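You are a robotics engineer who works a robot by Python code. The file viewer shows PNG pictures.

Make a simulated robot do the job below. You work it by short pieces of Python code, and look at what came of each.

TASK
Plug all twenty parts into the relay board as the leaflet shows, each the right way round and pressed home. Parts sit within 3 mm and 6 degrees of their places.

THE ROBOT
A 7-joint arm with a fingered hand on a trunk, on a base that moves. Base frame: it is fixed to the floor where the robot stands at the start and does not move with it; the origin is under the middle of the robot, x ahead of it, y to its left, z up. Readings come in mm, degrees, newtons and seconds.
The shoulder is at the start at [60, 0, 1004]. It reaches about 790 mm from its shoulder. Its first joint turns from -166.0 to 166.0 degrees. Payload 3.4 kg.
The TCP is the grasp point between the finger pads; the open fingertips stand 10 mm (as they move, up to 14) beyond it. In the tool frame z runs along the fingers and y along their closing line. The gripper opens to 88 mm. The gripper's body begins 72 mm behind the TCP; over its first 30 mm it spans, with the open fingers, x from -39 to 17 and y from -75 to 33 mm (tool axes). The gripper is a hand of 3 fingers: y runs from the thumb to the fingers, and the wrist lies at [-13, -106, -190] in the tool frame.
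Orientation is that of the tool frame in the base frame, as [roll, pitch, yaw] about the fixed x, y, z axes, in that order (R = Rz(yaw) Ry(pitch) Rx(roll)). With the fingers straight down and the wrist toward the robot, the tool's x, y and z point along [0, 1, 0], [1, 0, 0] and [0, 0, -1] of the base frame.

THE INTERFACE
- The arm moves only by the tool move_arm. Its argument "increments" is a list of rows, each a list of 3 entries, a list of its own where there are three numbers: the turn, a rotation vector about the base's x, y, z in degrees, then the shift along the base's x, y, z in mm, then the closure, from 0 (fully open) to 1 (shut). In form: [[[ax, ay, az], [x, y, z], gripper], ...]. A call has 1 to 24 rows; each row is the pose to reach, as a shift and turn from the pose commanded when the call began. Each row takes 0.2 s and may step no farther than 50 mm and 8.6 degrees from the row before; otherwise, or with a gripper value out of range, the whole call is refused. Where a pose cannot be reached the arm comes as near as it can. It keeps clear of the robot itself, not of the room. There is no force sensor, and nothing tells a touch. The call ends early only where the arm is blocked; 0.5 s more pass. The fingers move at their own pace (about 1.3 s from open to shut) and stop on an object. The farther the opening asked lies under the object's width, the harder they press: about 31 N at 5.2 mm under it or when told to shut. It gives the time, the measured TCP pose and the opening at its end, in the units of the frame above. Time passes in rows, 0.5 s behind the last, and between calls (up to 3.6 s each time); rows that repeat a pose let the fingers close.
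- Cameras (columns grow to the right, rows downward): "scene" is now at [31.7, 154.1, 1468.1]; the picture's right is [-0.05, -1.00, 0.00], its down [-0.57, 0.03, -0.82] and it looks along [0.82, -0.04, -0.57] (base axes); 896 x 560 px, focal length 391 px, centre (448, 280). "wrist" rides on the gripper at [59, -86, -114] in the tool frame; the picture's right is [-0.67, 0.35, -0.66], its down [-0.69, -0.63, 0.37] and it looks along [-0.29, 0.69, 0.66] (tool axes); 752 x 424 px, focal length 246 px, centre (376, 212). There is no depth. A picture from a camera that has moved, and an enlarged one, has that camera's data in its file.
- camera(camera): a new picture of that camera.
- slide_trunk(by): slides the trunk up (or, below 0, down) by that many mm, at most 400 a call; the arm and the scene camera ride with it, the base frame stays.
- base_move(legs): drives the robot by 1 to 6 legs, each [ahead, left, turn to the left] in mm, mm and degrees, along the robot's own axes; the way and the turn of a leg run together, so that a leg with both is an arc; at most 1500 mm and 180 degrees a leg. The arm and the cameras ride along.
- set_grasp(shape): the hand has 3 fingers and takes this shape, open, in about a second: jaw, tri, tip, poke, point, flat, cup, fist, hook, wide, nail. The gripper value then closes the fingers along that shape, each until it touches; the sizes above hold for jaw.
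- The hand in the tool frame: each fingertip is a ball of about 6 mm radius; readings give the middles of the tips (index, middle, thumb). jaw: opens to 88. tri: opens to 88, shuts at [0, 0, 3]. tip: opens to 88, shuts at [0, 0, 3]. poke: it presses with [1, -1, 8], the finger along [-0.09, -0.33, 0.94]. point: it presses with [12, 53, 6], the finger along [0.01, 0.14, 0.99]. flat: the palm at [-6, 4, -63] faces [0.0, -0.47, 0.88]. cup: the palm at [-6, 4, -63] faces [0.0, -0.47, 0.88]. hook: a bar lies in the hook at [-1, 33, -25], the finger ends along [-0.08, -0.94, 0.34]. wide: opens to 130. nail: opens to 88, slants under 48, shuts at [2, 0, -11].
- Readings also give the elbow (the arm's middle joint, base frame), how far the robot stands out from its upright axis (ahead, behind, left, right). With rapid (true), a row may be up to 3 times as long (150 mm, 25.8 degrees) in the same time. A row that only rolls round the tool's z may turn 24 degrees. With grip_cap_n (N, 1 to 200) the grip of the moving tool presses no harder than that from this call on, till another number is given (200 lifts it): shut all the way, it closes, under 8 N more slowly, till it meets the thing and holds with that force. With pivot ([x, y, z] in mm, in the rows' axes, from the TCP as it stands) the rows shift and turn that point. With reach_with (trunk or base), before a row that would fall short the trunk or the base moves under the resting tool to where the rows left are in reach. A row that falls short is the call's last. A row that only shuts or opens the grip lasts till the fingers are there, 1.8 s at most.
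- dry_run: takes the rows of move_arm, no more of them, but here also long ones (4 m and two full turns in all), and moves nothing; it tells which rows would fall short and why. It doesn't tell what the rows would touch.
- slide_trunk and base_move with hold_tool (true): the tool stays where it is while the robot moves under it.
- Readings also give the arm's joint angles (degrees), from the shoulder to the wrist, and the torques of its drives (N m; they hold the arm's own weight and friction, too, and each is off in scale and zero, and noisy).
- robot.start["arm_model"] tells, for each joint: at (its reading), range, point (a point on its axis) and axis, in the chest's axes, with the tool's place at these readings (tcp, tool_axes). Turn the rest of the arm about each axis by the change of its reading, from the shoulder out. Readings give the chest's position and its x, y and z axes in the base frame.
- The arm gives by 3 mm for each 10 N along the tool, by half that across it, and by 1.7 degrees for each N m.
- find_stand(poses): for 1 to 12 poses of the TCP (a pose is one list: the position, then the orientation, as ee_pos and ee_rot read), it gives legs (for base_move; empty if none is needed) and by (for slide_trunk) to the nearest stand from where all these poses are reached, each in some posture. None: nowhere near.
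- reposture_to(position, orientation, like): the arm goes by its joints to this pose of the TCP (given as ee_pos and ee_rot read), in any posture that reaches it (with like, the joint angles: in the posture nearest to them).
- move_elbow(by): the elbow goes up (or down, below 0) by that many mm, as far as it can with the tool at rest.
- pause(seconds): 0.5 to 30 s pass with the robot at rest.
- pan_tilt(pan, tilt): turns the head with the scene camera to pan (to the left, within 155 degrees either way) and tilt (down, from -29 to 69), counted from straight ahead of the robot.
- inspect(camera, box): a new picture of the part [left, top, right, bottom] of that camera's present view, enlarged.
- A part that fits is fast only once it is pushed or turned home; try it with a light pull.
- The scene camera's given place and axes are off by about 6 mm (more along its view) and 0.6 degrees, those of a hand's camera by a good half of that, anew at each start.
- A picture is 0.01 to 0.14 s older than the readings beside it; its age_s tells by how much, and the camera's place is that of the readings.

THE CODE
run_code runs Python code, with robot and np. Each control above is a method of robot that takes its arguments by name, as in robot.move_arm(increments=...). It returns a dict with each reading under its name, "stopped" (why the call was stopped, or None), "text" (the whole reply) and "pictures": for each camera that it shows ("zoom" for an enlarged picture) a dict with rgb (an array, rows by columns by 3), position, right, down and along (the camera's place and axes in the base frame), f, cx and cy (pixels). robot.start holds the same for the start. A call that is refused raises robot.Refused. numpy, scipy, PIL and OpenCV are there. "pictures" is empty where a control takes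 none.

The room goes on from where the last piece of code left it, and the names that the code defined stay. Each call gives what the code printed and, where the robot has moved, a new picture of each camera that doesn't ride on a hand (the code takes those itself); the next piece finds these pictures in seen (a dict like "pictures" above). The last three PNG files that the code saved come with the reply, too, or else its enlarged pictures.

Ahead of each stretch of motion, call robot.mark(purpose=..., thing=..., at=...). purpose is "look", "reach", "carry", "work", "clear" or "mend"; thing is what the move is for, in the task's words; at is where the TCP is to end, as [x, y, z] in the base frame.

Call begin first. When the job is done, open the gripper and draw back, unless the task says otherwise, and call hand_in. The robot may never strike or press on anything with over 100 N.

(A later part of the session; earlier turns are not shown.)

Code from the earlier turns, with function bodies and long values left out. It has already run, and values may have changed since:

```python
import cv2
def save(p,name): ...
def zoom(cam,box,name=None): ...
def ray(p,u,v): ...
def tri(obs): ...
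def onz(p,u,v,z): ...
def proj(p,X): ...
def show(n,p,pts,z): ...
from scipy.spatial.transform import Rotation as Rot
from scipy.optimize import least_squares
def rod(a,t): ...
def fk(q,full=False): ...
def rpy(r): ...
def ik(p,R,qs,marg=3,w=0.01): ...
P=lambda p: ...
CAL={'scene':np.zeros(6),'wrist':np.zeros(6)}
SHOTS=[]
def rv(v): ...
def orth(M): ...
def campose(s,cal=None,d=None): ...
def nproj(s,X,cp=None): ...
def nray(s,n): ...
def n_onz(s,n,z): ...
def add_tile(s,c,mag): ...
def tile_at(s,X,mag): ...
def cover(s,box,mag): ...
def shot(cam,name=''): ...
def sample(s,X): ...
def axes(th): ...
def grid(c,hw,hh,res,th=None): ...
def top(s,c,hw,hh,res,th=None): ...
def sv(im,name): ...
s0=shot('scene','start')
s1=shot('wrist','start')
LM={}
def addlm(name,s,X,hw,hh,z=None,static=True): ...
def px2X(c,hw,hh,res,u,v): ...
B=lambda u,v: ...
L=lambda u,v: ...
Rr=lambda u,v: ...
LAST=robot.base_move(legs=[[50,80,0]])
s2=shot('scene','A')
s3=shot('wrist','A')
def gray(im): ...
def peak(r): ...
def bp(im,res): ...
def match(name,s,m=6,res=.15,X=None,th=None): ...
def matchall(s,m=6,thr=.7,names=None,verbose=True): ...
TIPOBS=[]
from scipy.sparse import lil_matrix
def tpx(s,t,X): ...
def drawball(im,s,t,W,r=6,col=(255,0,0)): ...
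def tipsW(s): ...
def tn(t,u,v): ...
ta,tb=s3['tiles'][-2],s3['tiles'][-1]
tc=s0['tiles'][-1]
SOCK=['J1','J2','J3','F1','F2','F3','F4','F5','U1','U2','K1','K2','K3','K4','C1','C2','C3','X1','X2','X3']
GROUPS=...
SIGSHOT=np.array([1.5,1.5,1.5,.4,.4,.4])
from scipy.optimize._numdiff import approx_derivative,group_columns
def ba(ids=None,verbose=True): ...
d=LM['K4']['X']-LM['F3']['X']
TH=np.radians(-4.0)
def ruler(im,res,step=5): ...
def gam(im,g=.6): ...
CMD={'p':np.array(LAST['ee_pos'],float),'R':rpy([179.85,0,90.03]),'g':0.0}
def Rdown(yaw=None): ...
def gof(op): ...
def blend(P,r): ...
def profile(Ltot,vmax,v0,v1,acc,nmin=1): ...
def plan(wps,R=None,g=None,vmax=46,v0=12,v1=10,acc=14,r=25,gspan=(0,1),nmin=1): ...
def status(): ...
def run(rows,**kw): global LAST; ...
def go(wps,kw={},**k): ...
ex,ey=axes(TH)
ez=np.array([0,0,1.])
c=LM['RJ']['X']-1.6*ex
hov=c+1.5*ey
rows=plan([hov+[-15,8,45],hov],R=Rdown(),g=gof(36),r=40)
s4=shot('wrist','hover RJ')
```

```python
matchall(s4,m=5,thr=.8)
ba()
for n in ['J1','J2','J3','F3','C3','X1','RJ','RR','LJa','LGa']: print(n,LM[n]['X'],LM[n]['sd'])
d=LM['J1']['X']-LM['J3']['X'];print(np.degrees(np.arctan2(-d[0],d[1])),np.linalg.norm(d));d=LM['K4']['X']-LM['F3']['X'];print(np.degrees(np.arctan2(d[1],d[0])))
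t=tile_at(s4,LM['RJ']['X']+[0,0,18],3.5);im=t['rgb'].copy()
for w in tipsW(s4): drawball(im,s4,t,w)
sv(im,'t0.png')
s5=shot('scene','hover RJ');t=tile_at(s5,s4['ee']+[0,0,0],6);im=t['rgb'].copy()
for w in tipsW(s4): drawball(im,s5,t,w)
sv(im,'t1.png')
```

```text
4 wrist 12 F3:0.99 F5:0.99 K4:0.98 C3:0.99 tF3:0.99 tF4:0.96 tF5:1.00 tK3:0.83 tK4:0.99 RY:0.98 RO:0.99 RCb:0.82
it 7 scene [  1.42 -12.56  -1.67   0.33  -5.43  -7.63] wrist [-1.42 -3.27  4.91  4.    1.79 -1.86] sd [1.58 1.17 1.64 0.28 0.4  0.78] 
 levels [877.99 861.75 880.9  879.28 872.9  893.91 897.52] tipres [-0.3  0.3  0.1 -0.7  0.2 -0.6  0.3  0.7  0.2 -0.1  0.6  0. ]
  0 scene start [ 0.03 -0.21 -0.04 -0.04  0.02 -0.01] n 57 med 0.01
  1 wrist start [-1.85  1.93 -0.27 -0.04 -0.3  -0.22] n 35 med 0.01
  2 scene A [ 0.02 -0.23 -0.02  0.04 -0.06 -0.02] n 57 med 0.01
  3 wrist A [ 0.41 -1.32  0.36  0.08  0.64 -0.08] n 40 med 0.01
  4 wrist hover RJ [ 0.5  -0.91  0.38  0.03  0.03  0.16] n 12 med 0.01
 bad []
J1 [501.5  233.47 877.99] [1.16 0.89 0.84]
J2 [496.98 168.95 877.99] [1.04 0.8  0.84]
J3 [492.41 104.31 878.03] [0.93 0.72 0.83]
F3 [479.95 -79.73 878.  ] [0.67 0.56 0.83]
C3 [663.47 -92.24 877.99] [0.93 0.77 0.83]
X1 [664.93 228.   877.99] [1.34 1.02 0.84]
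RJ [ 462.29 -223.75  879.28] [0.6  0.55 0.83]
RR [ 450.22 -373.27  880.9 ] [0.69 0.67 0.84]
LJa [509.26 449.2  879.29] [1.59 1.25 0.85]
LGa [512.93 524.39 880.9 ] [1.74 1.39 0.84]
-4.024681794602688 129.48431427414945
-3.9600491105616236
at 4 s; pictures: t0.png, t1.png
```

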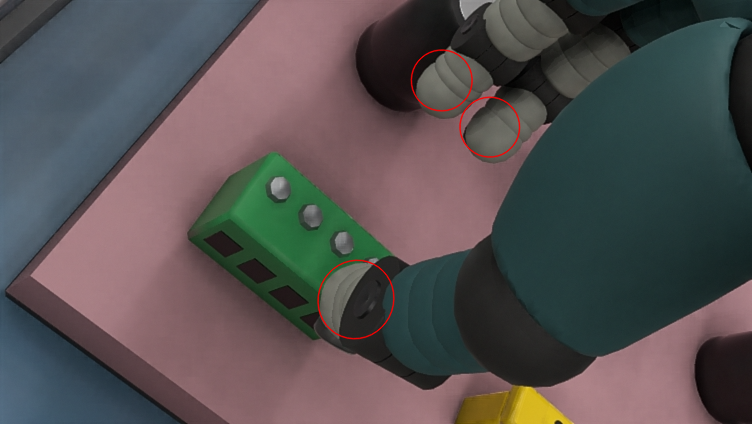

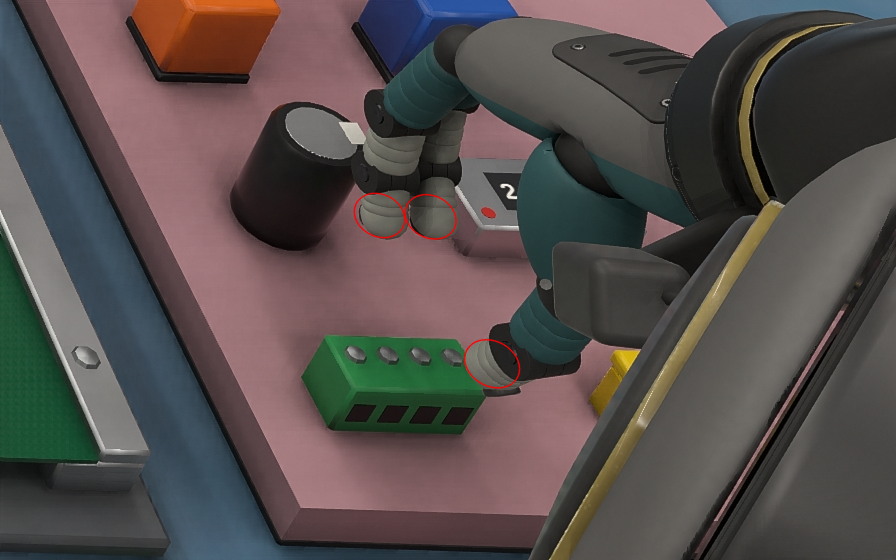

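```python
from scipy.spatial import ConvexHull
from scipy.ndimage import gaussian_filter1d
def nsample(s,n):
    out=np.zeros(n.shape[:2]+(3,),np.float32);fb=np.zeros(n.shape[:2])
    for t in sorted(s['tiles'],key=lambda t:t['f']):
        u=t['cx']+t['f']*n[...,0]-.5;v=t['cy']+t['f']*n[...,1]-.5;H,W=t['rgb'].shape[:2]
        m=((u>1)&(u<W-2)&(v>1)&(v<H-2));m=m&m.all(1,keepdims=True)
        if m.any():
            im=cv2.remap(t['rgb'].astype(np.float32),u.astype(np.float32),v.astype(np.float32),cv2.INTER_LINEAR);out[m]=im[m];fb[m]=t['f']
    return out,fb
def corners(c,R,a,b,z0,z1,r=0):
    return np.array([c+R@np.array([i*(a-r),j*(b-r),k]) for i in(-1,1) for j in(-1,1) for k in(z0+r,z1-r)])
def hull_edges(s,C):
    n=nproj(s,C);h=ConvexHull(n).vertices
    return [(h[i],h[(i+1)%len(h)]) for i in range(len(h))]
def edge_pts(s,A,B,off,rng,step=1.,trim=1.5):
    o,R=campose(s);Ln=np.linalg.norm(B-A)
    if Ln<2*trim+step: return []
    t=np.arange(trim,Ln-trim,step)/Ln;X=A+(B-A)*t[:,None];n=nproj(s,X);dep=(X-o)@R[:,2]
    d=nproj(s,B)-nproj(s,A);d/=np.linalg.norm(d);nr=np.array([d[1],-d[0]])
    k=np.arange(-rng-.6,rng+.61,.05)
    acc=0
    for w in(-.3,0,.3):
        im,fb=nsample(s,n[:,None,:]+((off+k)[None,:,None]*nr+w*d)/dep[:,None,None]);acc=acc+im/3
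    g=np.linalg.norm(gaussian_filter1d(acc,3,axis=1,order=1),axis=2)[:,12:-12];kk=k[12:-12];out=[]
    for i in range(len(t)):
        j=np.argmax(g[i])
        if 0<j<len(kk)-1 and g[i,j]>1.2 and fb[i].min()>0:
            dj=.5*(g[i,j-1]-g[i,j+1])/(g[i,j-1]-2*g[i,j]+g[i,j+1])
            out.append((n[i]+(off+kk[j]+.05*dj)*nr/dep[i],dep[i]))
    return out
def edge_res(s,A,B,N,dep,off):
    a,b=nproj(s,A),nproj(s,B);d=(b-a)/np.linalg.norm(b-a);return ((N-a)@np.array([d[1],-d[0]]))*dep-off
def silfit(model,x,views,sig,rngs=(2,1,.6),draw=None):
    # model(x)-> {key:(corner points, radius)} ; views: [(shot,key)]
    x=np.array(x,float);xp=x.copy();sig=np.array(sig,float)
    for rng in rngs:
        M=model(x);E=[]
        for s,key in views:
            C,r=M[key]
            for i,j in hull_edges(s,C):
                p=edge_pts(s,C[i],C[j],r,rng)
                if p: E.append((s,key,i,j,np.array([q[0] for q in p]),np.array([q[1] for q in p])))
        def f(x):
            M=model(x);e=np.concatenate([edge_res(s,M[k][0][i],M[k][0][j],N,dep,M[k][1]) for s,k,i,j,N,dep in E])/(.15*max(1,rng))
            return np.r_[np.sign(e)*np.sqrt(np.log1p(e*e)),(x-xp)/sig]
        so=least_squares(f,x,x_scale=np.minimum(sig,1));x=so.x
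    M=model(x);e=np.concatenate([edge_res(s,M[k][0][i],M[k][0][j],N,dep,M[k][1]) for s,k,i,j,N,dep in E])
    return x,np.sqrt(np.diag(np.linalg.inv(so.jac.T@so.jac))),np.median(np.abs(e)),len(e)
def crop(s,X,half=30,px=300):
    o,R=campose(s);d=np.array(X,float)-o;D=np.linalg.norm(d);d/=D;r=np.cross(d,ez);r/=np.linalg.norm(r);dn=np.cross(d,r)
    k=(np.arange(px)+.5-px/2)*2*half/px
    im,_=sample(s,np.array(X,float)+k[None,:,None]*r+k[:,None,None]*dn)
    def to(W):
        v=np.asarray(W,float)-o;return np.stack([v@r,v@dn],-1)/(v@d)[...,None]*D*px/(2*half)+px/2-.5
    return im,to
BOXE=[(0,1),(2,3),(4,5),(6,7),(0,2),(1,3),(4,6),(5,7),(0,4),(1,5),(2,6),(3,7)]
def wire(im,to,C,col=(255,0,255),E=BOXE):
    P=(to(C)*16).astype(np.int32)
    for i,j in E: cv2.line(im,tuple(P[i].tolist()),tuple(P[j].tolist()),col,1,cv2.LINE_AA,4)
RB=np.array([ex,ey,ez]).T
keys=['RJ','LJa','LJb']
def mJ(x):
    return {k:(corners(np.r_[LM[k]['X'][:2],0]+x[5+2*i]*ex+x[6+2*i]*ey,RB,x[0],x[1],x[2],x[3],x[4]),x[4]) for i,k in enumerate(keys)}
views=[(s,k) for s in(s0,s2) for k in keys]+[(s1,'RJ'),(s3,'RJ'),(s4,'RJ')]
x,sd,med,n=silfit(mJ,[9,18.5,860,877.7,.7,-1.6,0,-1.6,0,-1.6,0],views,[3,3,5,3,.5,2,2,2,2,2,2]);print(x,sd,med,n)
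ims=[]
for s,k in views[:2]+views[3:4]+views[-3:]:
    im,to=crop(s,LM[k]['X']-8*ez,28,400);x2=x.copy();x2[4]=0;wire(im,to,mJ(x2)[k][0]);ims.append(im)
sv(np.vstack([np.hstack(ims[:3]),np.hstack(ims[3:])]),'t0.png');xJ=x
```

```text
[  8.91  18.95 857.77 878.51   1.05  -1.39   0.02  -1.34   0.21  -1.19   0.03] [0.03 0.02 0.05 0.04 0.06 0.03 0.02 0.03 0.03 0.04 0.02] 0.041334366635479514 1093
at 4 s; pictures: t0.png
```

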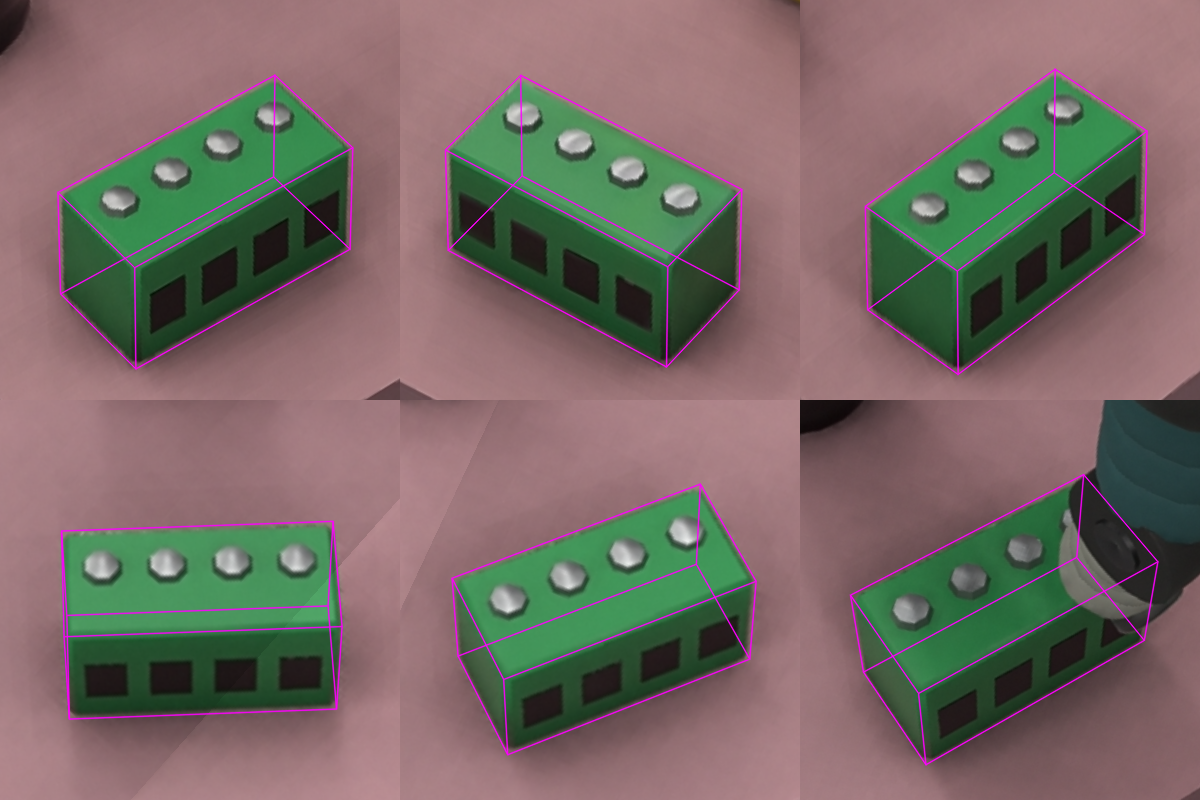

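```python
ws=[s1,s3,s4]
for s in ws: print(s['eR'].T@(s['pos']-s['ee']),Rot.from_matrix(s['eR'].T@s['Rc']).as_rotvec(degrees=True))
HE_t=np.mean([s['eR'].T@(s['pos']-s['ee']) for s in ws],0);HE_R=orth(np.mean([s['eR'].T@s['Rc'] for s in ws],0))
def toolpose(s):
    o,R=campose(s);c=CAL['wrist'];Rtc=HE_R@rv(c[:3]*1e-3);ttc=HE_t+HE_R@c[3:]
    Rt=R@Rtc.T;return o-Rt@ttc,Rt
def rdeg(R): return Rot.from_matrix(R).as_rotvec(degrees=True)
p,R=toolpose(s4);print('true tool',p,rdeg(R@Rdown().T))
OFF={'p':p-CMD['p'],'R':R@CMD['R'].T}
cRJ=np.r_[LM['RJ']['X'][:2],0]+xJ[5]*ex+xJ[6]*ey
tgt=np.r_[cRJ[:2],875.0]
robot.mark(purpose='reach',thing='terminal block on the right pad',at=tgt.tolist())
rows=plan([tgt-OFF['p']],R=OFF['R'].T@Rdown(),g=gof(32),vmax=16,v0=10,v1=5,acc=6)
rows+=[[rows[-1][0],rows[-1][1],gof(32)]]
rows+=[[rows[-1][0],rows[-1][1],1.0]]
print(rows)
run(rows);print(LAST['fingertips'],LAST['joint torques'])
s6=shot('wrist','grip RJ');t=tile_at(s6,tgt,4);sv(t['rgb'],'t0.png');cover(s6,[60,0,400,200],2.5)
s7=shot('scene','grip RJ');t=tile_at(s7,tgt,6);sv(t['rgb'],'t1.png')
```

```text
[  59.2   -85.8  -112.95] [-41.39  46.8  130.81]
[  59.55  -85.   -112.9 ] [-41.69  46.63 130.83]
[  58.01  -85.87 -112.45] [-41.77  46.78 130.8 ]
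true tool [ 461.41 -222.38  915.71] [0.29 0.21 0.27]
[[[-0.069, -0.051, -0.064], [-0.12, -0.3, -9.69], 0.6017], [[-0.179, -0.133, -0.166], [-0.31, -0.78, -25.2], 0.619], [[-0.255, -0.189, -0.236], [-0.44, -1.11, -35.86], 0.631], [[-0.289, -0.215, -0.268], [-0.5, -1.26, -40.71], 0.6364], [[-0.289, -0.215, -0.268], [-0.5, -1.26, -40.71], 0.6363636363636364], [[-0.289, -0.215, -0.268], [-0.5, -1.26, -40.71], 1.0]]
t 7.0 ee [460.8, -224.5, 874.3] [179.7, 0.1, 85.8] err [ 0.03 -0.89  0.01] [ 0.17 -0.08  0.07] open 9.5 q [43, 22, -9, 107, 55, 37, -88] stop None
[[5.4, 9.7, 4.6], [-8.1, 11.4, 3.0], [0.2, -12.6, 2.2]] [-0.47, -8.98, 0.17, -4.16, 0.34, 0.05, 0.07]
at 7 s; pictures: scene, t0.png, t1.png
```

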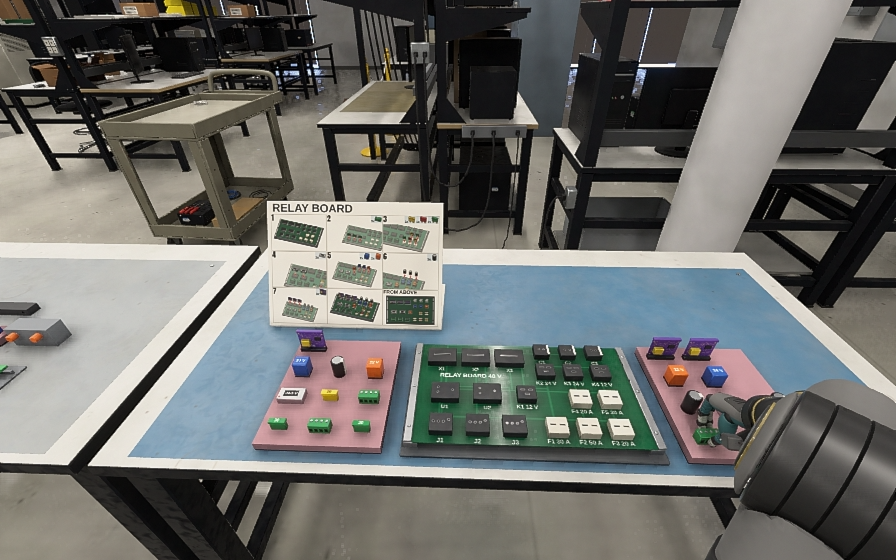

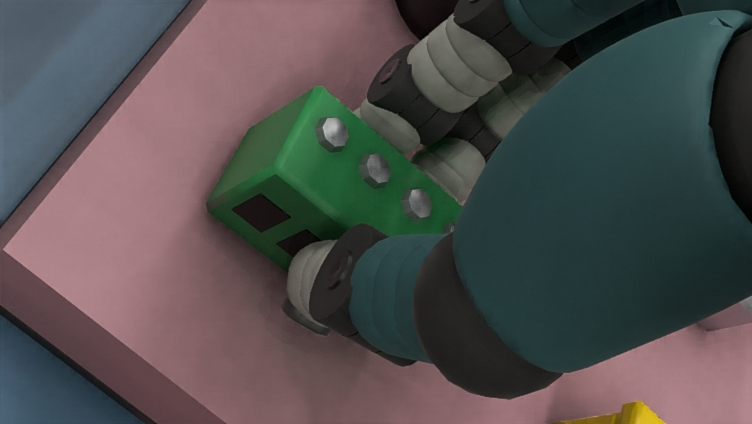

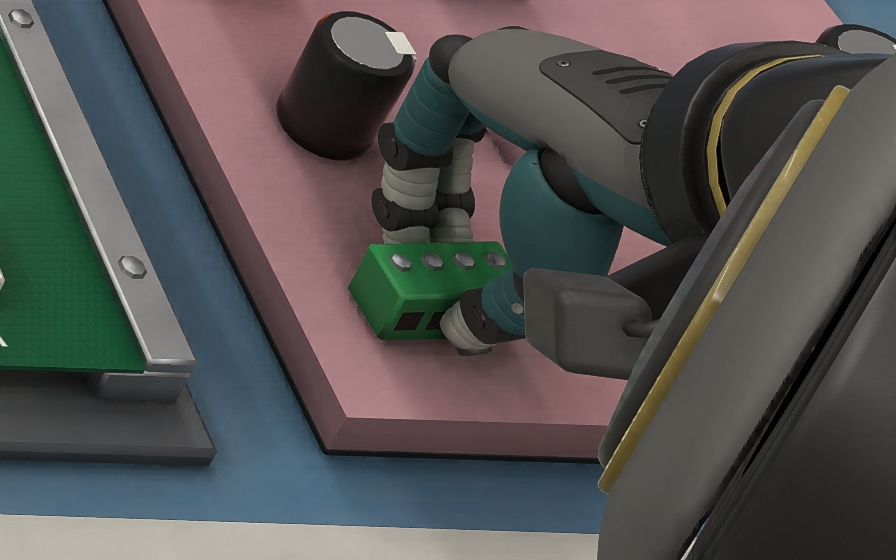

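```python
LM['RJ']['until']=s5['id']
matchall(s6,m=4,thr=.85)
cover(s7,[400,340,680,465],4);matchall(s7,m=3,thr=.9,verbose=False)
ba()
p,R=toolpose(s6);print('true tool',p,rdeg(R@Rdown().T))
DIM={'J':(8.91,18.95,20.7,1.05)}
def boxpose(c0,R0,dim):
    def m(x):
        return {'p':(corners(c0+x[:3],Rot.from_rotvec(x[3:],degrees=True).as_matrix()@R0,dim[0],dim[1],0,dim[2],dim[3]),dim[3])}
    return m
c0=np.r_[LM['RJ']['X'][:2],LM['RJ']['X'][2]-879.28+857.77]+xJ[5]*ex+xJ[6]*ey
m=boxpose(c0,RB,DIM['J'])
x,sd,med,n=silfit(m,np.zeros(6),[(s6,'p'),(s7,'p')],[2,2,2,3,3,3]);print(x,sd,med,n)
ims=[]
for s in (s6,s7):
    im,to=crop(s,c0+12*ez,32,600);wire(im,to,boxpose(c0,RB,(*DIM['J'][:3],0))(x)['p'][0])
    for w in p+s6['tips']@R.T:
        cv2.circle(im,tuple((to(w)*16).astype(int).tolist()),int(16*6*600/64),(255,0,0),1,cv2.LINE_AA,4)
    ims.append(im)
sv(np.hstack(ims),'t0.png')
```

```text
6 wrist 6 F3:0.99 F5:0.95 C3:0.93 tF3:0.98 tF5:0.98 tK4:0.85
it 9 scene [  1.29 -12.98  -2.04   0.37  -5.32  -7.82] wrist [-1.69 -3.48  4.58  4.06  1.72 -1.97] sd [1.46 1.1  1.52 0.27 0.39 0.78] 
 levels [878.08 861.86 881.01 879.38 873.01 894.01 897.61] tipres [-0.3  0.4  0.  -0.7  0.1 -0.7  0.3  0.6  0.3 -0.1  0.6 -0. ]
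  0 scene start [ 0.03 -0.16 -0.04 -0.05 -0.    0.01] n 57 med 0.01
  1 wrist start [-1.32  1.79 -0.37 -0.09 -0.26 -0.25] n 35 med 0.01
  2 scene A [ 0.01 -0.17 -0.02  0.03 -0.04 -0.03] n 57 med 0.01
  3 wrist A [ 0.92 -1.46  0.24  0.    0.7  -0.15] n 40 med 0.01
  4 wrist hover RJ [ 1.07 -1.07  0.27 -0.1   0.08  0.05] n 12 med 0.01
  6 wrist grip RJ [-1.62  0.5   0.27  0.29 -0.14  0.18] n 6 med 0.02
  7 scene grip RJ [ 0.   -0.12 -0.02  0.03  0.   -0.01] n 35 med 0.01
 bad []
true tool [ 461.33 -223.44  874.76] [-0.18 -0.35 -0.19]
[ 0.51 -0.06  0.43  0.23  2.11  3.82] [0.09 0.07 0.13 0.3  0.3  0.2 ] 0.0771368380544648 178
at 7 s; pictures: t0.png
```

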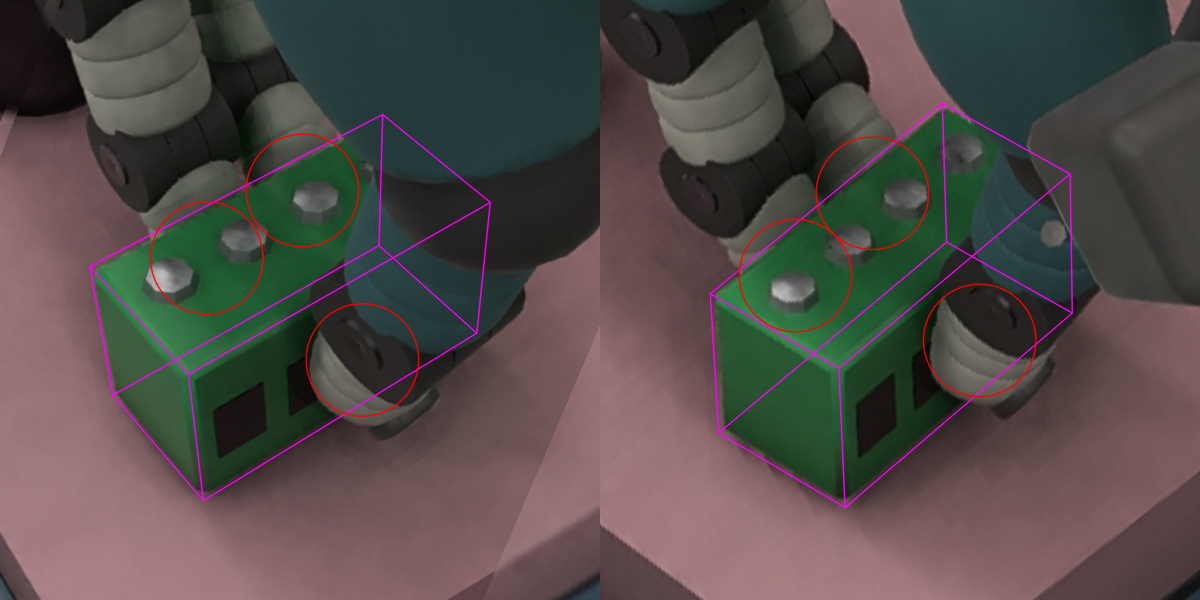

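```python
def synth(kind,hw,hh,res):
    ss=4;W=2*int(hw/res)+1;H=2*int(hh/res)+1
    a=((np.arange(W*ss)+.5)/ss-W/2)*res;b=-((np.arange(H*ss)+.5)/ss-H/2)*res;A,Bb=np.meshgrid(a,b)
    im=np.full(A.shape,60.,np.float32)
    def circ(x,y): r=np.hypot(A-x,Bb-y);im[r<2.6]=190;im[r<1.85]=60
    def rect(x,y,w,h): im[(abs(A-x)<w/2+.55)&(abs(Bb-y)<h/2+.55)]=190;im[(abs(A-x)<w/2)&(abs(Bb-y)<h/2)]=60
    if kind=='J': [circ(*q) for q in[(-13.5,0),(-4.5,0),(4.5,0),(13.5,4)]]
    if kind=='U': [circ(*q) for q in[(-14,6),(-14,-6),(14,0)]]
    if kind=='C': [circ(*q) for q in[(-5,0),(5,0)]]
    if kind=='K': [rect(*q,7.4,2.8) for q in[(-7,5),(7,5),(0,-5)]]
    if kind=='X': rect(0,0,34.6,3.1)
    if kind=='F':
        im[:]=220
        for x in(-8,8): im[(abs(A-x)<4.7)&(abs(Bb)<1.3)]=40
    return cv2.resize(im,(W,H),interpolation=cv2.INTER_AREA)
SOFF={}
for n in SOCK:
    l=LM[n];res=.1;hw={'J':18,'U':19,'C':9,'K':13,'X':20,'F':15}[n[0]];hh=10 if n[0]!='F' else 6
    T=cv2.GaussianBlur(synth(n[0],hw,hh,res),(0,0),2);o=[]
    for s in (s0,s2):
        im=gray(top(s,l['X'],hw+3,hh+3,res));r=cv2.matchTemplate(im,T,cv2.TM_CCOEFF_NORMED);p=peak(r)
        o.append([-(p[1]-(r.shape[0]-1)/2)*res,-(p[0]-(r.shape[1]-1)/2)*res,p[2]])
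    o=np.array(o);SOFF[n]=o[:,:2].mean(0)
    C=l['X']+SOFF[n][0]*ex+SOFF[n][1]*ey
    print(n,o.ravel(),'board',np.array([C@ex,C@ey]))
def sock(n): return LM[n]['X']+SOFF[n][0]*ex+SOFF[n][1]*ey
```

```text
J1 [0.92 1.02 0.85 0.92 1.02 0.89] board [484.47 269.02]
J2 [0.94 0.71 0.88 0.94 0.72 0.96] board [484.52 204.05]
J3 [0.97 0.52 0.93 0.96 0.52 0.91] board [484.53 139.07]
F1 [ 0.54 -0.15  0.98  0.54 -0.12  0.98] board [484.6   64.04]
F2 [ 0.59 -0.12  0.99  0.58 -0.12  0.98] board [484.66   9.08]
F3 [ 0.6  -0.01  0.98  0.6  -0.02  0.98] board [484.69 -45.9 ]
F4 [ 0.87 -0.38  0.98  0.87 -0.39  0.98] board [547.64   9.12]
F5 [ 0.92 -0.25  0.98  0.92 -0.26  0.98] board [547.68 -45.87]
U1 [0.64 0.86 0.89 0.63 0.87 0.92] board [554.48 264.06]
U2 [0.6  0.43 0.91 0.6  0.44 0.92] board [554.46 184.09]
K1 [0.26 0.37 0.85 0.26 0.37 0.96] board [554.49 109.14]
K2 [0.1  0.25 0.89 0.1  0.25 0.94] board [612.52  64.2 ]
K3 [0.19 0.25 0.95 0.2  0.25 0.9 ] board [612.55   9.23]
K4 [ 0.26 -0.01  0.9   0.23 -0.02  0.87] board [612.57 -45.74]
C1 [0.37 0.03 0.89 0.36 0.03 0.95] board [668.49  64.24]
C2 [0.48 0.02 0.97 0.46 0.02 0.92] board [668.53   9.26]
C3 [ 0.59 -0.24  0.91  0.58 -0.24  0.9 ] board [668.54 -45.7 ]
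X1 [0.47 0.61 0.84 0.47 0.6  0.86] board [647.37 274.61]
X2 [0.6  0.67 0.87 0.6  0.71 0.86] board [647.43 204.67]
X3 [0.74 0.8  0.83 0.73 0.74 0.72] board [647.48 134.68]
at 7 s; pictures: none, as the robot has not moved
```

```python
TH=np.radians(-3.97);ex,ey=axes(TH);RB=np.array([ex,ey,ez]).T
def rvd(v): return Rot.from_rotvec(v,degrees=True).as_matrix()
def inhand(s,c,Rp):
    p,R=toolpose(s);return R.T@(c-p),R.T@Rp
def tool_for(H,c,Rp=None):
    R=(RB if Rp is None else Rp)@H[1].T;return c-R@H[0],R
H=inhand(s6,c0+x[:3],rvd([0,0,x[5]])@RB);print(H[0])
pt,Rt=tool_for(H,sock('J3')+20*ez)
p0=CMD['p'].copy()
robot.mark(purpose='carry',thing='terminal block to J3',at=pt.tolist())
tg=pt-OFF['p']
rows=plan([p0+[0,0,10],p0+[0,0,24]],vmax=10,v0=4,v1=10,acc=3)
save_=dict(CMD);CMD['p']=p0+[0,0,24]
r2=plan([p0+[0,0,62],np.r_[tg[:2],p0[2]+62],tg],R=OFF['R'].T@Rt,v0=16,v1=8,r=35);CMD.update(save_)
rows+=[[a,(np.array(b)+[0,0,24]).tolist(),g] for a,b,g in r2]
print(len(rows),robot.dry_run(increments=rows)['text'])
run(rows);print(LAST['fingertips'],LAST['joint torques'])
s8=shot('wrist','over J3');t=tile_at(s8,pt-[0,0,15],3.5);sv(t['rgb'],'t0.png');cover(s8,[60,0,440,400],2.5)
s9=shot('scene','over J3');t=tile_at(s9,pt,6);sv(t['rgb'],'t1.png')
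```

```text
[-0.03 -0.17 16.46]
15 every row is in reach
fingertips at the last pose, as now bent (base frame): [[504.0, 108.0, 910.0], [504.0, 95.0, 911.0], [481.0, 106.0, 912.0]]
t 10.6 ee [494.0, 106.0, 913.4] [179.7, 0.3, 81.7] err [ 1.02  0.97 -0.48] [ 0.15  0.3  -0.02] open 8.6 q [31, -6, 36, 132, -19, 17, 31] stop None
[[5.4, 9.7, 4.6], [-8.1, 11.4, 3.0], [0.2, -12.6, 2.2]] [0.19, -3.5, -0.1, -4.48, -0.11, -0.48, 0.13]
at 11 s; pictures: scene, t0.png, t1.png
```

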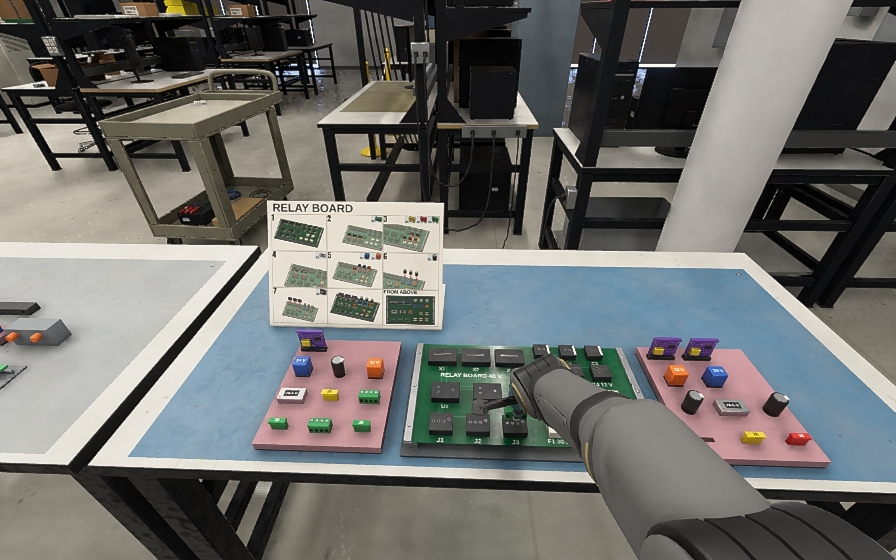

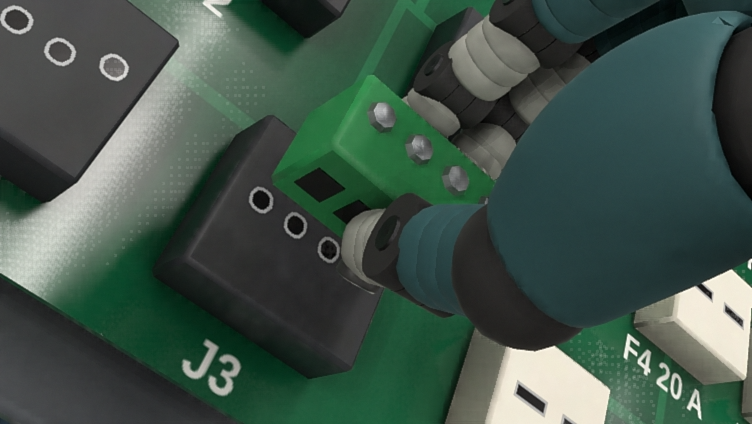

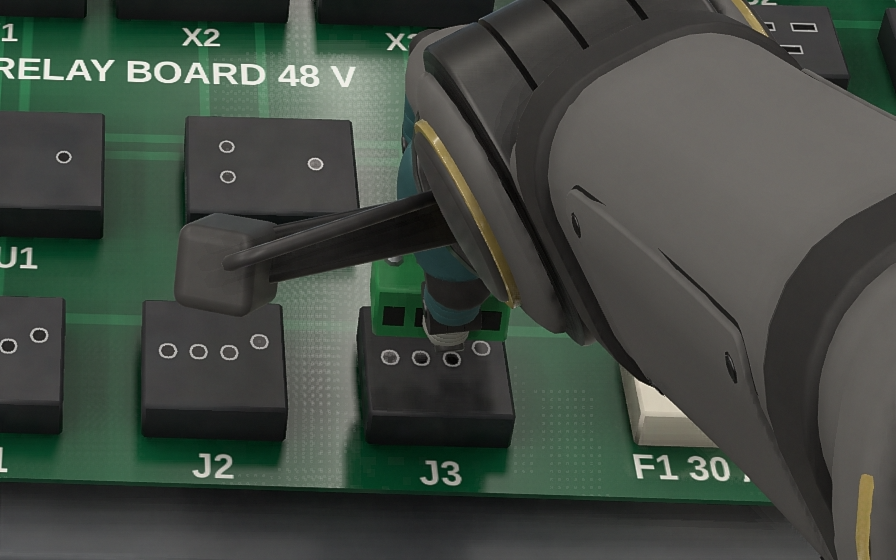

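```python
def chroma(c): c=np.asarray(c,float)+6;return c/c.sum(-1,keepdims=True)
def edge_pts2(s,A,B,off,rng,pc,step=.7):
    o,R=campose(s);Ln=np.linalg.norm(B-A);trim=pc.get('trim',1.2)
    if Ln<2*trim+.05: return None
    m=max(1,int((Ln-2*trim)/step));t=(trim+(np.arange(m)+.5)*(Ln-2*trim)/m)/Ln
    X=A+(B-A)*t[:,None];n=nproj(s,X);dep=(X-o)@R[:,2]
    d=nproj(s,B)-nproj(s,A)
    if np.linalg.norm(d)*dep[0]<.25*Ln: return None
    d/=np.linalg.norm(d);nr=np.array([d[1],-d[0]])
    k=np.arange(-rng-.8,rng+.81,.05);acc=0
    for w in(-.25,0,.25):
        im,fb=nsample(s,n[:,None,:]+((off+k)[None,:,None]*nr+w*d)/dep[:,None,None]);acc=acc+im/3
    g=np.linalg.norm(gaussian_filter1d(acc,3,axis=1,order=1),axis=2);out=[]
    for i in range(m):
        if fb[i].min()<=0: continue
        best=None
        for j in range(16,len(k)-16):
            if g[i,j]>=g[i,j-1] and g[i,j]>g[i,j+1] and g[i,j]>pc.get('gmin',.8):
                if not pc['test'](acc[i,j-14:j-7].mean(0),acc[i,j+8:j+15].mean(0)): continue
                sc=g[i,j]*np.exp(-.5*(k[j]/rng)**2)
                if best is None or sc>best[0]: best=(sc,j)
        if best:
            j=best[1];dj=.5*(g[i,j-1]-g[i,j+1])/(g[i,j-1]-2*g[i,j]+g[i,j+1])
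            out.append(np.r_[n[i]+(off+k[j]+.05*dj)*nr/dep[i],dep[i]])
    return np.array(out) if out else None
def fit(model,x,views,sig,rngs=(1.5,.8,.5),xp=None):
    # model(x)->{key:[pieces]} ; piece: P (world points), r, test, optional N (face normal), skip
    x=np.array(x,float);xp=x.copy() if xp is None else np.array(xp,float);sig=np.array(sig,float)
    for rng in rngs:
        M=model(x);E=[]
        for s,key in views:
            o=campose(s)[0]
            for ip,pc in enumerate(M[key]):
                if 'N' in pc:
                    v=o-pc['P'].mean(0)
                    if pc['N']@v/np.linalg.norm(v)<.2: continue
                for i,j in hull_edges(s,pc['P']):
                    if 'use' in pc and not pc['use'](i,j): continue
                    p=edge_pts2(s,pc['P'][i],pc['P'][j],pc['r'],rng,pc)
                    if p is not None: E.append((s,key,ip,i,j,p))
        cps={s['id']:campose(s) for s,_ in views}
        cnt=[len(e[5]) for e in E];rep=np.repeat(np.arange(len(E)),cnt);PP=np.vstack([e[5] for e in E])
        O=np.array([cps[e[0]['id']][0] for e in E]);RR=np.array([cps[e[0]['id']][1] for e in E])
        def res(x):
            M=model(x);A=np.array([M[k][ip]['P'][i] for s,k,ip,i,j,p in E]);B=np.array([M[k][ip]['P'][j] for s,k,ip,i,j,p in E]);r=np.array([M[k][ip]['r'] for s,k,ip,i,j,p in E])
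            a=np.einsum('ni,nij->nj',A-O,RR);a=a[:,:2]/a[:,2:];b=np.einsum('ni,nij->nj',B-O,RR);b=b[:,:2]/b[:,2:]
            d=b-a;d/=np.linalg.norm(d,axis=1)[:,None];nr=np.c_[d[:,1],-d[:,0]]
            return ((PP[:,:2]-a[rep])*nr[rep]).sum(1)*PP[:,2]-r[rep]
        def f(x):
            e=res(x)/(.12*max(1,rng*1.5))
            return np.r_[.6*np.sign(e)*np.sqrt(np.log1p(e*e)),(x-xp)/sig]
        so=least_squares(f,x,x_scale=np.minimum(sig,1),max_nfev=40);x=so.x
    e=res(x)
    return dict(x=x,sd=np.sqrt(np.diag(np.linalg.inv(so.jac.T@so.jac))),med=np.median(np.abs(e)),n=len(e),inl=(np.abs(e)<.2).sum(),pts=[(E[rep[i]][0],E[rep[i]][1],PP[i],e[i]) for i in range(len(e))],M=model(x))
def drawfit(F,s,key,X,half=28,px=500):
    im,to=crop(s,X,half,px);im=gam(im,.75);o,R=campose(s)
    for pc in F['M'][key]:
        if 'N' in pc and pc['N']@(o-pc['P'].mean(0))<0: continue
        Q=to(pc['P']);h=ConvexHull(Q).vertices;r=pc['r']*px/2/half
        for a,b in zip(h,np.roll(h,-1)):
            d=Q[b]-Q[a];d/=np.linalg.norm(d)+1e-9;nr=np.array([d[1],-d[0]])*r
            cv2.line(im,tuple(((Q[a]+nr)*16).astype(int).tolist()),tuple(((Q[b]+nr)*16).astype(int).tolist()),(255,0,255),1,cv2.LINE_AA,4)
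    for ss,k,p,e in F['pts']:
        if ss is s and k==key:
            q=to(o+R@np.r_[p[:2],1]*p[2]);cv2.circle(im,tuple((q*16).astype(int).tolist()),20,(255,255,0) if abs(e)<.2 else (255,0,0),-1,cv2.LINE_AA,4)
    return im
def place(pcs,c,R):
    out=[]
    for pc in pcs:
        q=dict(pc);q['P']=c+pc['P']@R.T
        if 'N' in pc: q['N']=R@pc['N']
        out.append(q)
    return out
I3=np.eye(3);Z3=np.zeros(3)
def isgreen(c): return c[1]>1.35*c[0]+3 and c[1]>1.22*c[2] and c[1]>22
def ring(x,y,z,r,n=8,ph=0): t=ph+np.arange(n)*2*np.pi/n;return np.c_[x+r*np.cos(t),y+r*np.sin(t),np.full(n,z)]
def rectx(x,y,z,w,h): return np.array([[x,y+i*w/2,z+j*h/2] for i,j in[(-1,-1),(1,-1),(1,1),(-1,1)]])
def rectz(x,y,z,w,h): return np.array([[x+j*h/2,y+i*w/2,z] for i,j in[(-1,-1),(1,-1),(1,1),(-1,1)]])
def partJ(q):
    a,b,h,r,sx,sr,sh,fz,fw,fh,fo=q
    P=[dict(P=corners(Z3,I3,a,b,0,h,r),r=r,test=lambda i,o:isgreen(i))]
    for y in(-13.5,-4.5,4.5,13.5):
        P.append(dict(P=np.vstack([ring(sx,y,h,sr),ring(sx,y,h+sh,sr)]),r=0,trim=.45,test=lambda i,o:isgreen(o) and not isgreen(i)))
        P.append(dict(P=rectx(-a-fo,y,fz,fw,fh),r=0,trim=.7,N=np.array([-1.,0,0]),gmin=.5,test=lambda i,o:isgreen(o) and i[1]<o[1] and not isgreen(i)))
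    return P
def mk(part,keys,nq):
    def m(x):
        P=part(x[:nq]);return {k:place(P,LM[k]['X']+x[nq]*ez+x[nq+1+2*i]*ex+x[nq+2+2*i]*ey,RB) for i,k in enumerate(keys)}
    return m
keys=['RJ','LJa','LJb']
views=[(s,k) for s in(s0,s2) for k in keys]+[(s1,'RJ'),(s3,'RJ'),(s4,'RJ')]
F=fit(mk(partJ,keys,11),[8.91,18.95,20.7,1.05,2,2.7,1,8,6,7,.1,-21.5,-1.39,0,-1.34,.2,-1.19,0],views,[1,1,1,.5,1,.5,.5,2,1,1,.2,1,1,1,1,1,1,1])
print(F['x'],F['sd'],F['med'],F['n'],F['inl'])
sv(np.hstack([drawfit(F,s,'RJ',LM['RJ']['X']-8*ez,26,400) for s in(s0,s1,s4)]),'t0.png');FJ=F
```

```text
[  8.91  18.94  20.73   1.04   2.05   2.26   1.56   9.91   6.07   8.29   0.22 -21.53  -1.37   0.01  -1.33   0.23  -1.17   0.06] [0.04 0.02 0.06 0.08 0.04 0.02 0.07 0.05 0.02 0.04 0.04 0.05 0.03 0.02 0.03 0.02 0.04 0.02] 0.04688392802680552 2683 2575
at 11 s; pictures: t0.png
```

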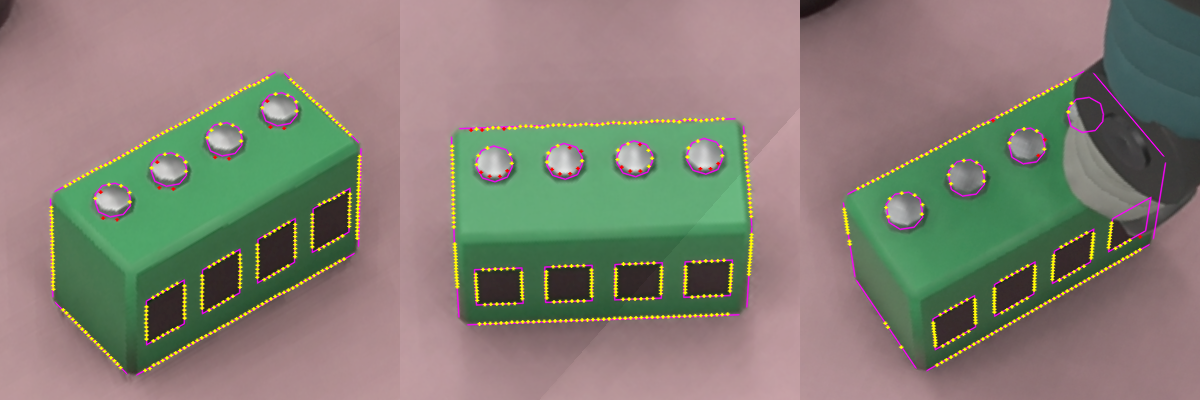

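```python
def isgreen(c): return c[1]>1.2*c[0]+2 and c[1]>1.15*c[2] and c[1]>18
def pnp(s,verbose=True):
    ob=[(l['X'],l['obs'][s['id']]) for l in LM.values() if s['id'] in l['obs']]
    if not ob: print('no landmarks');return
    X=np.array([o[0] for o in ob]);N=np.array([o[1] for o in ob]);dist=np.linalg.norm(X-s['pos'],axis=1)
    def f(d):
        e=((nproj(s,X,campose(s,None,d))-N)*dist[:,None]/np.sqrt(.06**2+(dist*1.5e-4)**2)[:,None]).ravel()
        return np.r_[np.sign(e)*2*np.sqrt(np.log1p(e*e/4)),d/SIGSHOT/(1 if s['cam']=='wrist' else .6)]
    s['d']=least_squares(f,s['d']).x
    e=np.linalg.norm(nproj(s,X)-N,axis=1)*dist
    if verbose: print('pnp',s['id'],s['cam'],len(ob),s['d'],'med',np.median(e).round(2),'max',e.max().round(2))
def locate(s,thr=.85,m=3):
    matchall(s,m=m,thr=thr,verbose=False);pnp(s)
PART={'J':partJ(FJ['x'][:11])}
POFF={k:np.array([FJ['x'][12+2*i],FJ['x'][13+2*i],FJ['x'][11]]) for i,k in enumerate(keys)}
def padpos(k): return LM[k]['X']+RB@POFF[k]
def fitheld(kind,sw,H,others=(),sig=(.7,.7,.7,3,3,3),rngs=(1.5,.8,.5)):
    p,R=toolpose(sw);c=p+R@H[0];Rp=R@H[1];piv=p+R@np.array([0,0,3.3])
    def pose(x):
        Q=rvd(RB@x[3:]);return piv+RB@x[:3]+Q@(c-piv),Q@Rp
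    F=fit(lambda x:{'p':place(PART[kind],*pose(x))},np.zeros(6),[(s,'p') for s in(sw,*others)],sig,rngs)
    F['c'],F['R']=pose(F['x']);F['H']=inhand(sw,F['c'],F['R'])
    print('fit dx',F['x'],'sd',F['sd'],'med',round(F['med'],3),F['inl'],'/',F['n'],'| in hand',F['H'][0],rdeg(F['H'][1].T@(Rdown().T@RB)))
    return F
def rel(F,n): 
    d=RB.T@(F['c']-sock(n));w=RB.T@rdeg(F['R']@RB.T);print('vs',n,'pos',d,'rot',w);return d,w
tile_at(s9,sock('J1'),4);tile_at(s9,sock('X2'),4)
locate(s8);locate(s9)
print([n for n,l in LM.items() if s8['id'] in l['obs']])
H=inhand(s6,c0+x[:3],rvd(x[3:])@RB)
F1=fitheld('J',s8,H);rel(F1,'J3')
F=fitheld('J',s8,F1['H'],[s9]);rel(F,'J3')
sv(np.hstack([drawfit(F,s,'p',F['c']+8*ez,28,600) for s in(s8,s9)]),'t0.png')
```

```text
pnp 8 wrist 23 [-0.38  0.33 -0.8   0.47 -0.54 -1.75] med 0.02 max 0.16
pnp 9 scene 23 [-0.   -0.14 -0.03  0.02 -0.   -0.03] med 0.01 max 0.1
['J1', 'J2', 'F1', 'F2', 'F3', 'F5', 'U1', 'U2', 'X1', 'tJ1', 'tJ2', 'tJ3', 'tF1', 'tF2', 'tF4', 'tU1', 'tU2', 'tX1', 'tX2', 'tX3', 'tR', 'tB', 'tV']
fit dx [ 0.18  0.33 -0.14 -1.02 -0.26 -1.76] sd [0.17 0.1  0.23 0.26 0.33 0.2 ] med 0.018 161 / 170 | in hand [ 0.08  0.05 16.6 ] [ 0.73 -2.19 -2.27]
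vs J3 pos [ 1.2   1.49 19.1 ] rot [-0.9   1.9  -2.07]
fit dx [ 0.06 -0.02 -0.05 -0.    0.01  0.09] sd [0.09 0.04 0.13 0.18 0.24 0.13] med 0.031 301 / 316 | in hand [ 0.06  0.11 16.65] [ 0.74 -2.2  -2.36]
vs J3 pos [ 1.25  1.46 19.04] rot [-0.91  1.91 -1.98]
at 11 s; pictures: t0.png
```

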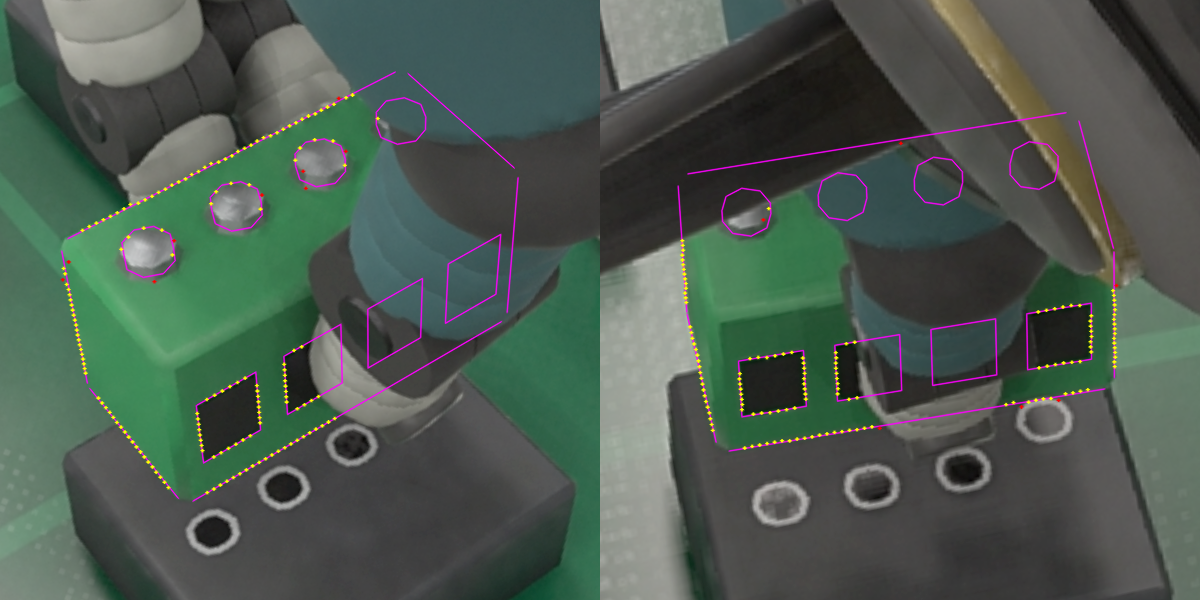

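```python
def cmd_for(F,sw,c,Rp=None):
    # commanded pose that takes the held part from its measured pose to (c,Rp)
    p,R=toolpose(sw);Q=(RB if Rp is None else Rp)@F['R'].T
    pn=c+Q@(p-F['c']);return CMD['p']+pn-p,Q@CMD['R']
def look(kind,H,n,scene=False,name=''):
    s=shot('wrist',name);p,R=toolpose(s);tile_at(s,p-[0,0,8]+5*ey,4);tile_at(s,p-[0,0,30]+60*ey,2);tile_at(s,p-[0,0,30]-50*ey-20*ex,2.5);locate(s)
    o=[]
    if scene:
        sc=shot('scene',name);tile_at(sc,p,6);tile_at(sc,sock('U1'),3.5);locate(sc);o=[sc]
    F=fitheld(kind,s,H,o);rel(F,n);F['s']=s;F['o']=o
    return F
pc,Rc_=cmd_for(F,s8,sock('J3')+12.5*ez)
robot.mark(purpose='carry',thing='terminal block to J3',at=pc.tolist())
go([pc],R=Rc_,nmin=3)
F=look('J',F['H'],'J3',True)
sv(np.hstack([drawfit(F,s,'p',F['c']+3*ez,28,600) for s in(F['s'],*F['o'])]),'t0.png')
```

```text
t 11.8 ee [492.5, 104.2, 908.1] [177.8, -0.7, 83.7] err [1.44 0.79 0.78] [ 0.12  0.27 -0.  ] open 8.6 q [30, -6, 33, 135, -15, 12, 26] stop None
pnp 10 wrist 26 [ 0.35 -1.62  0.27  0.24  0.14  0.05] med 0.02 max 0.08
pnp 11 scene 24 [ 0.02 -0.14 -0.06 -0.   -0.01 -0.02] med 0.02 max 0.12
fit dx [-0.14  0.42 -0.49  3.5  -1.26 -9.89] sd [0.18 0.1  0.23 0.65 0.34 0.5 ] med 0.044 134 / 152 | in hand [ 1.16  0.3  17.1 ] [-2.57 -0.95  7.61]
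vs J3 pos [ 0.81  0.36 12.52] rot [ 3.41 -1.44 -9.93]
at 12 s; pictures: scene, t0.png
```

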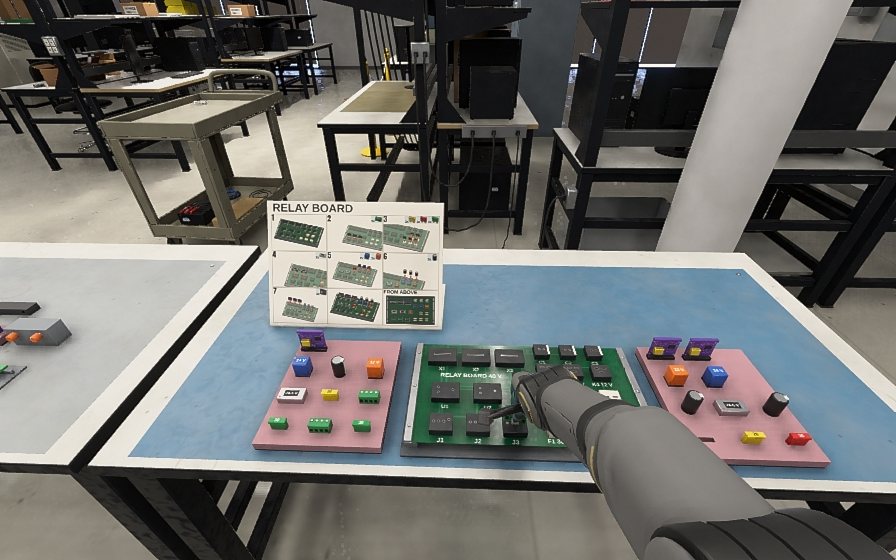

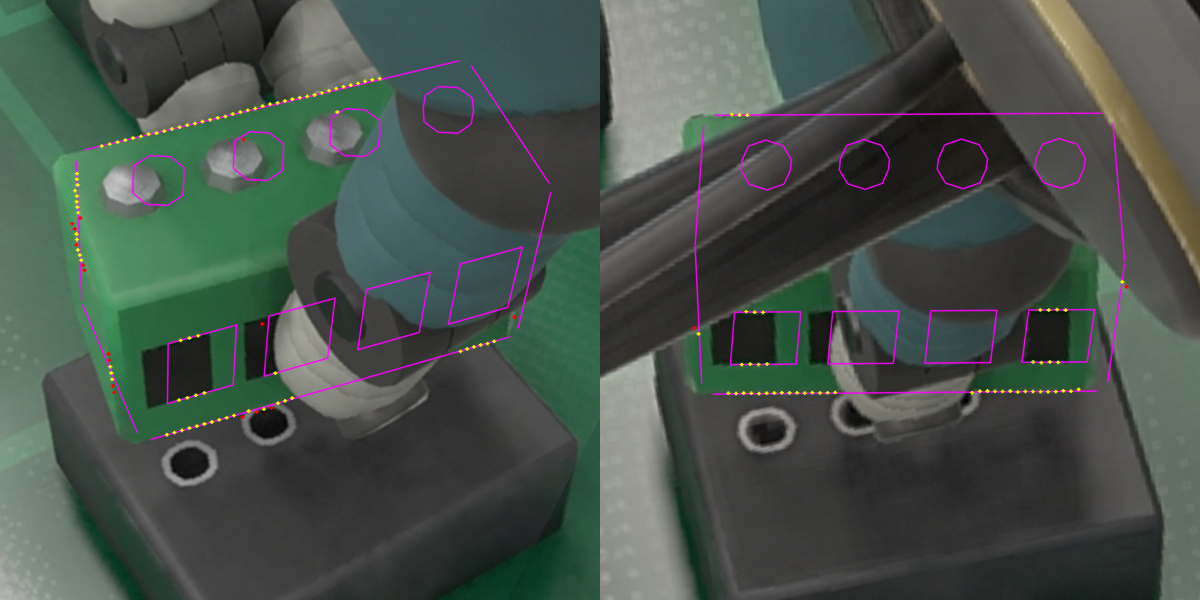

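```python
print(LAST['text'])
s10=F['s'];s11=F['o'][0]
Hn=(F['H'][0]+[2.2,0,0],F['H'][1])
F=fitheld('J',s10,Hn,[s11],sig=(2,2,2,5,5,5));rel(F,'J3');F['s']=s10;F['o']=[s11]
sv(np.hstack([drawfit(F,s,'p',F['c']+3*ez,28,600) for s in(F['s'],*F['o'])]),'t0.png')
def fixedview(s,c=(365,245),half=(70,60),k=4):
    u,v=np.meshgrid(np.arange(-half[0]*k,half[0]*k)/k+c[0],np.arange(-half[1]*k,half[1]*k)/k+c[1]);n=np.stack([(u-376)/245.9,(v-212)/245.9],-1)
    o,R=campose(s);return sample(s,o+np.concatenate([n,np.ones(n.shape[:2]+(1,))],-1)@R.T*100)[0]
sv(np.hstack([gam(fixedview(s),.75) for s in(s6,s8,s10)]),'t1.png')
```

```text
time_s: 11.8
ee_pos: [492.5, 104.2, 908.1]
ee_rot: [177.8, -0.7, 83.7]
opening: 8.6
shape: jaw
fingertips: [[5.5, 10.9, 4.7], [-8.8, 9.2, 2.3], [4.9, -12.7, 2.4]]
joint angles: [29.7, -6.2, 33.4, 135.1, -15.4, 11.7, 25.5]
joint torques: [-0.59, -3.49, -0.3, -4.5, 0.09, -0.45, 0.03]
elbow: [118.8, 93.4, 1267.5]
joints allow a turn about the tool's z of: [0.0, 0.0]
trunk travel left (down, up): [-477.0, 113.0]
robot x, y, heading: [47.8, 79.2, -0.1]
stands out: [486.0, 277.0, 273.0, 273.0]
chest position: [47.5, 79.0, 1003.7]
chest axes: [[1.0, 0.0017, 0.0005], [-0.0017, 1.0, -0.0006], [-0.0005, 0.0006, 1.0]]
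head pan, tilt: [-2.6, 34.9]
fit dx [-0.04 -0.36  0.42 -3.23  0.72 -2.53] sd [0.12 0.05 0.16 0.18 0.26 0.14] med 0.038 279 / 308 | in hand [ 2.18  0.28 16.85] [ 0.8  -1.22 10.04]
vs J3 pos [ 0.82  1.38 12.79] rot [  0.1   -1.08 -12.43]
at 12 s; pictures: t0.png, t1.png
```

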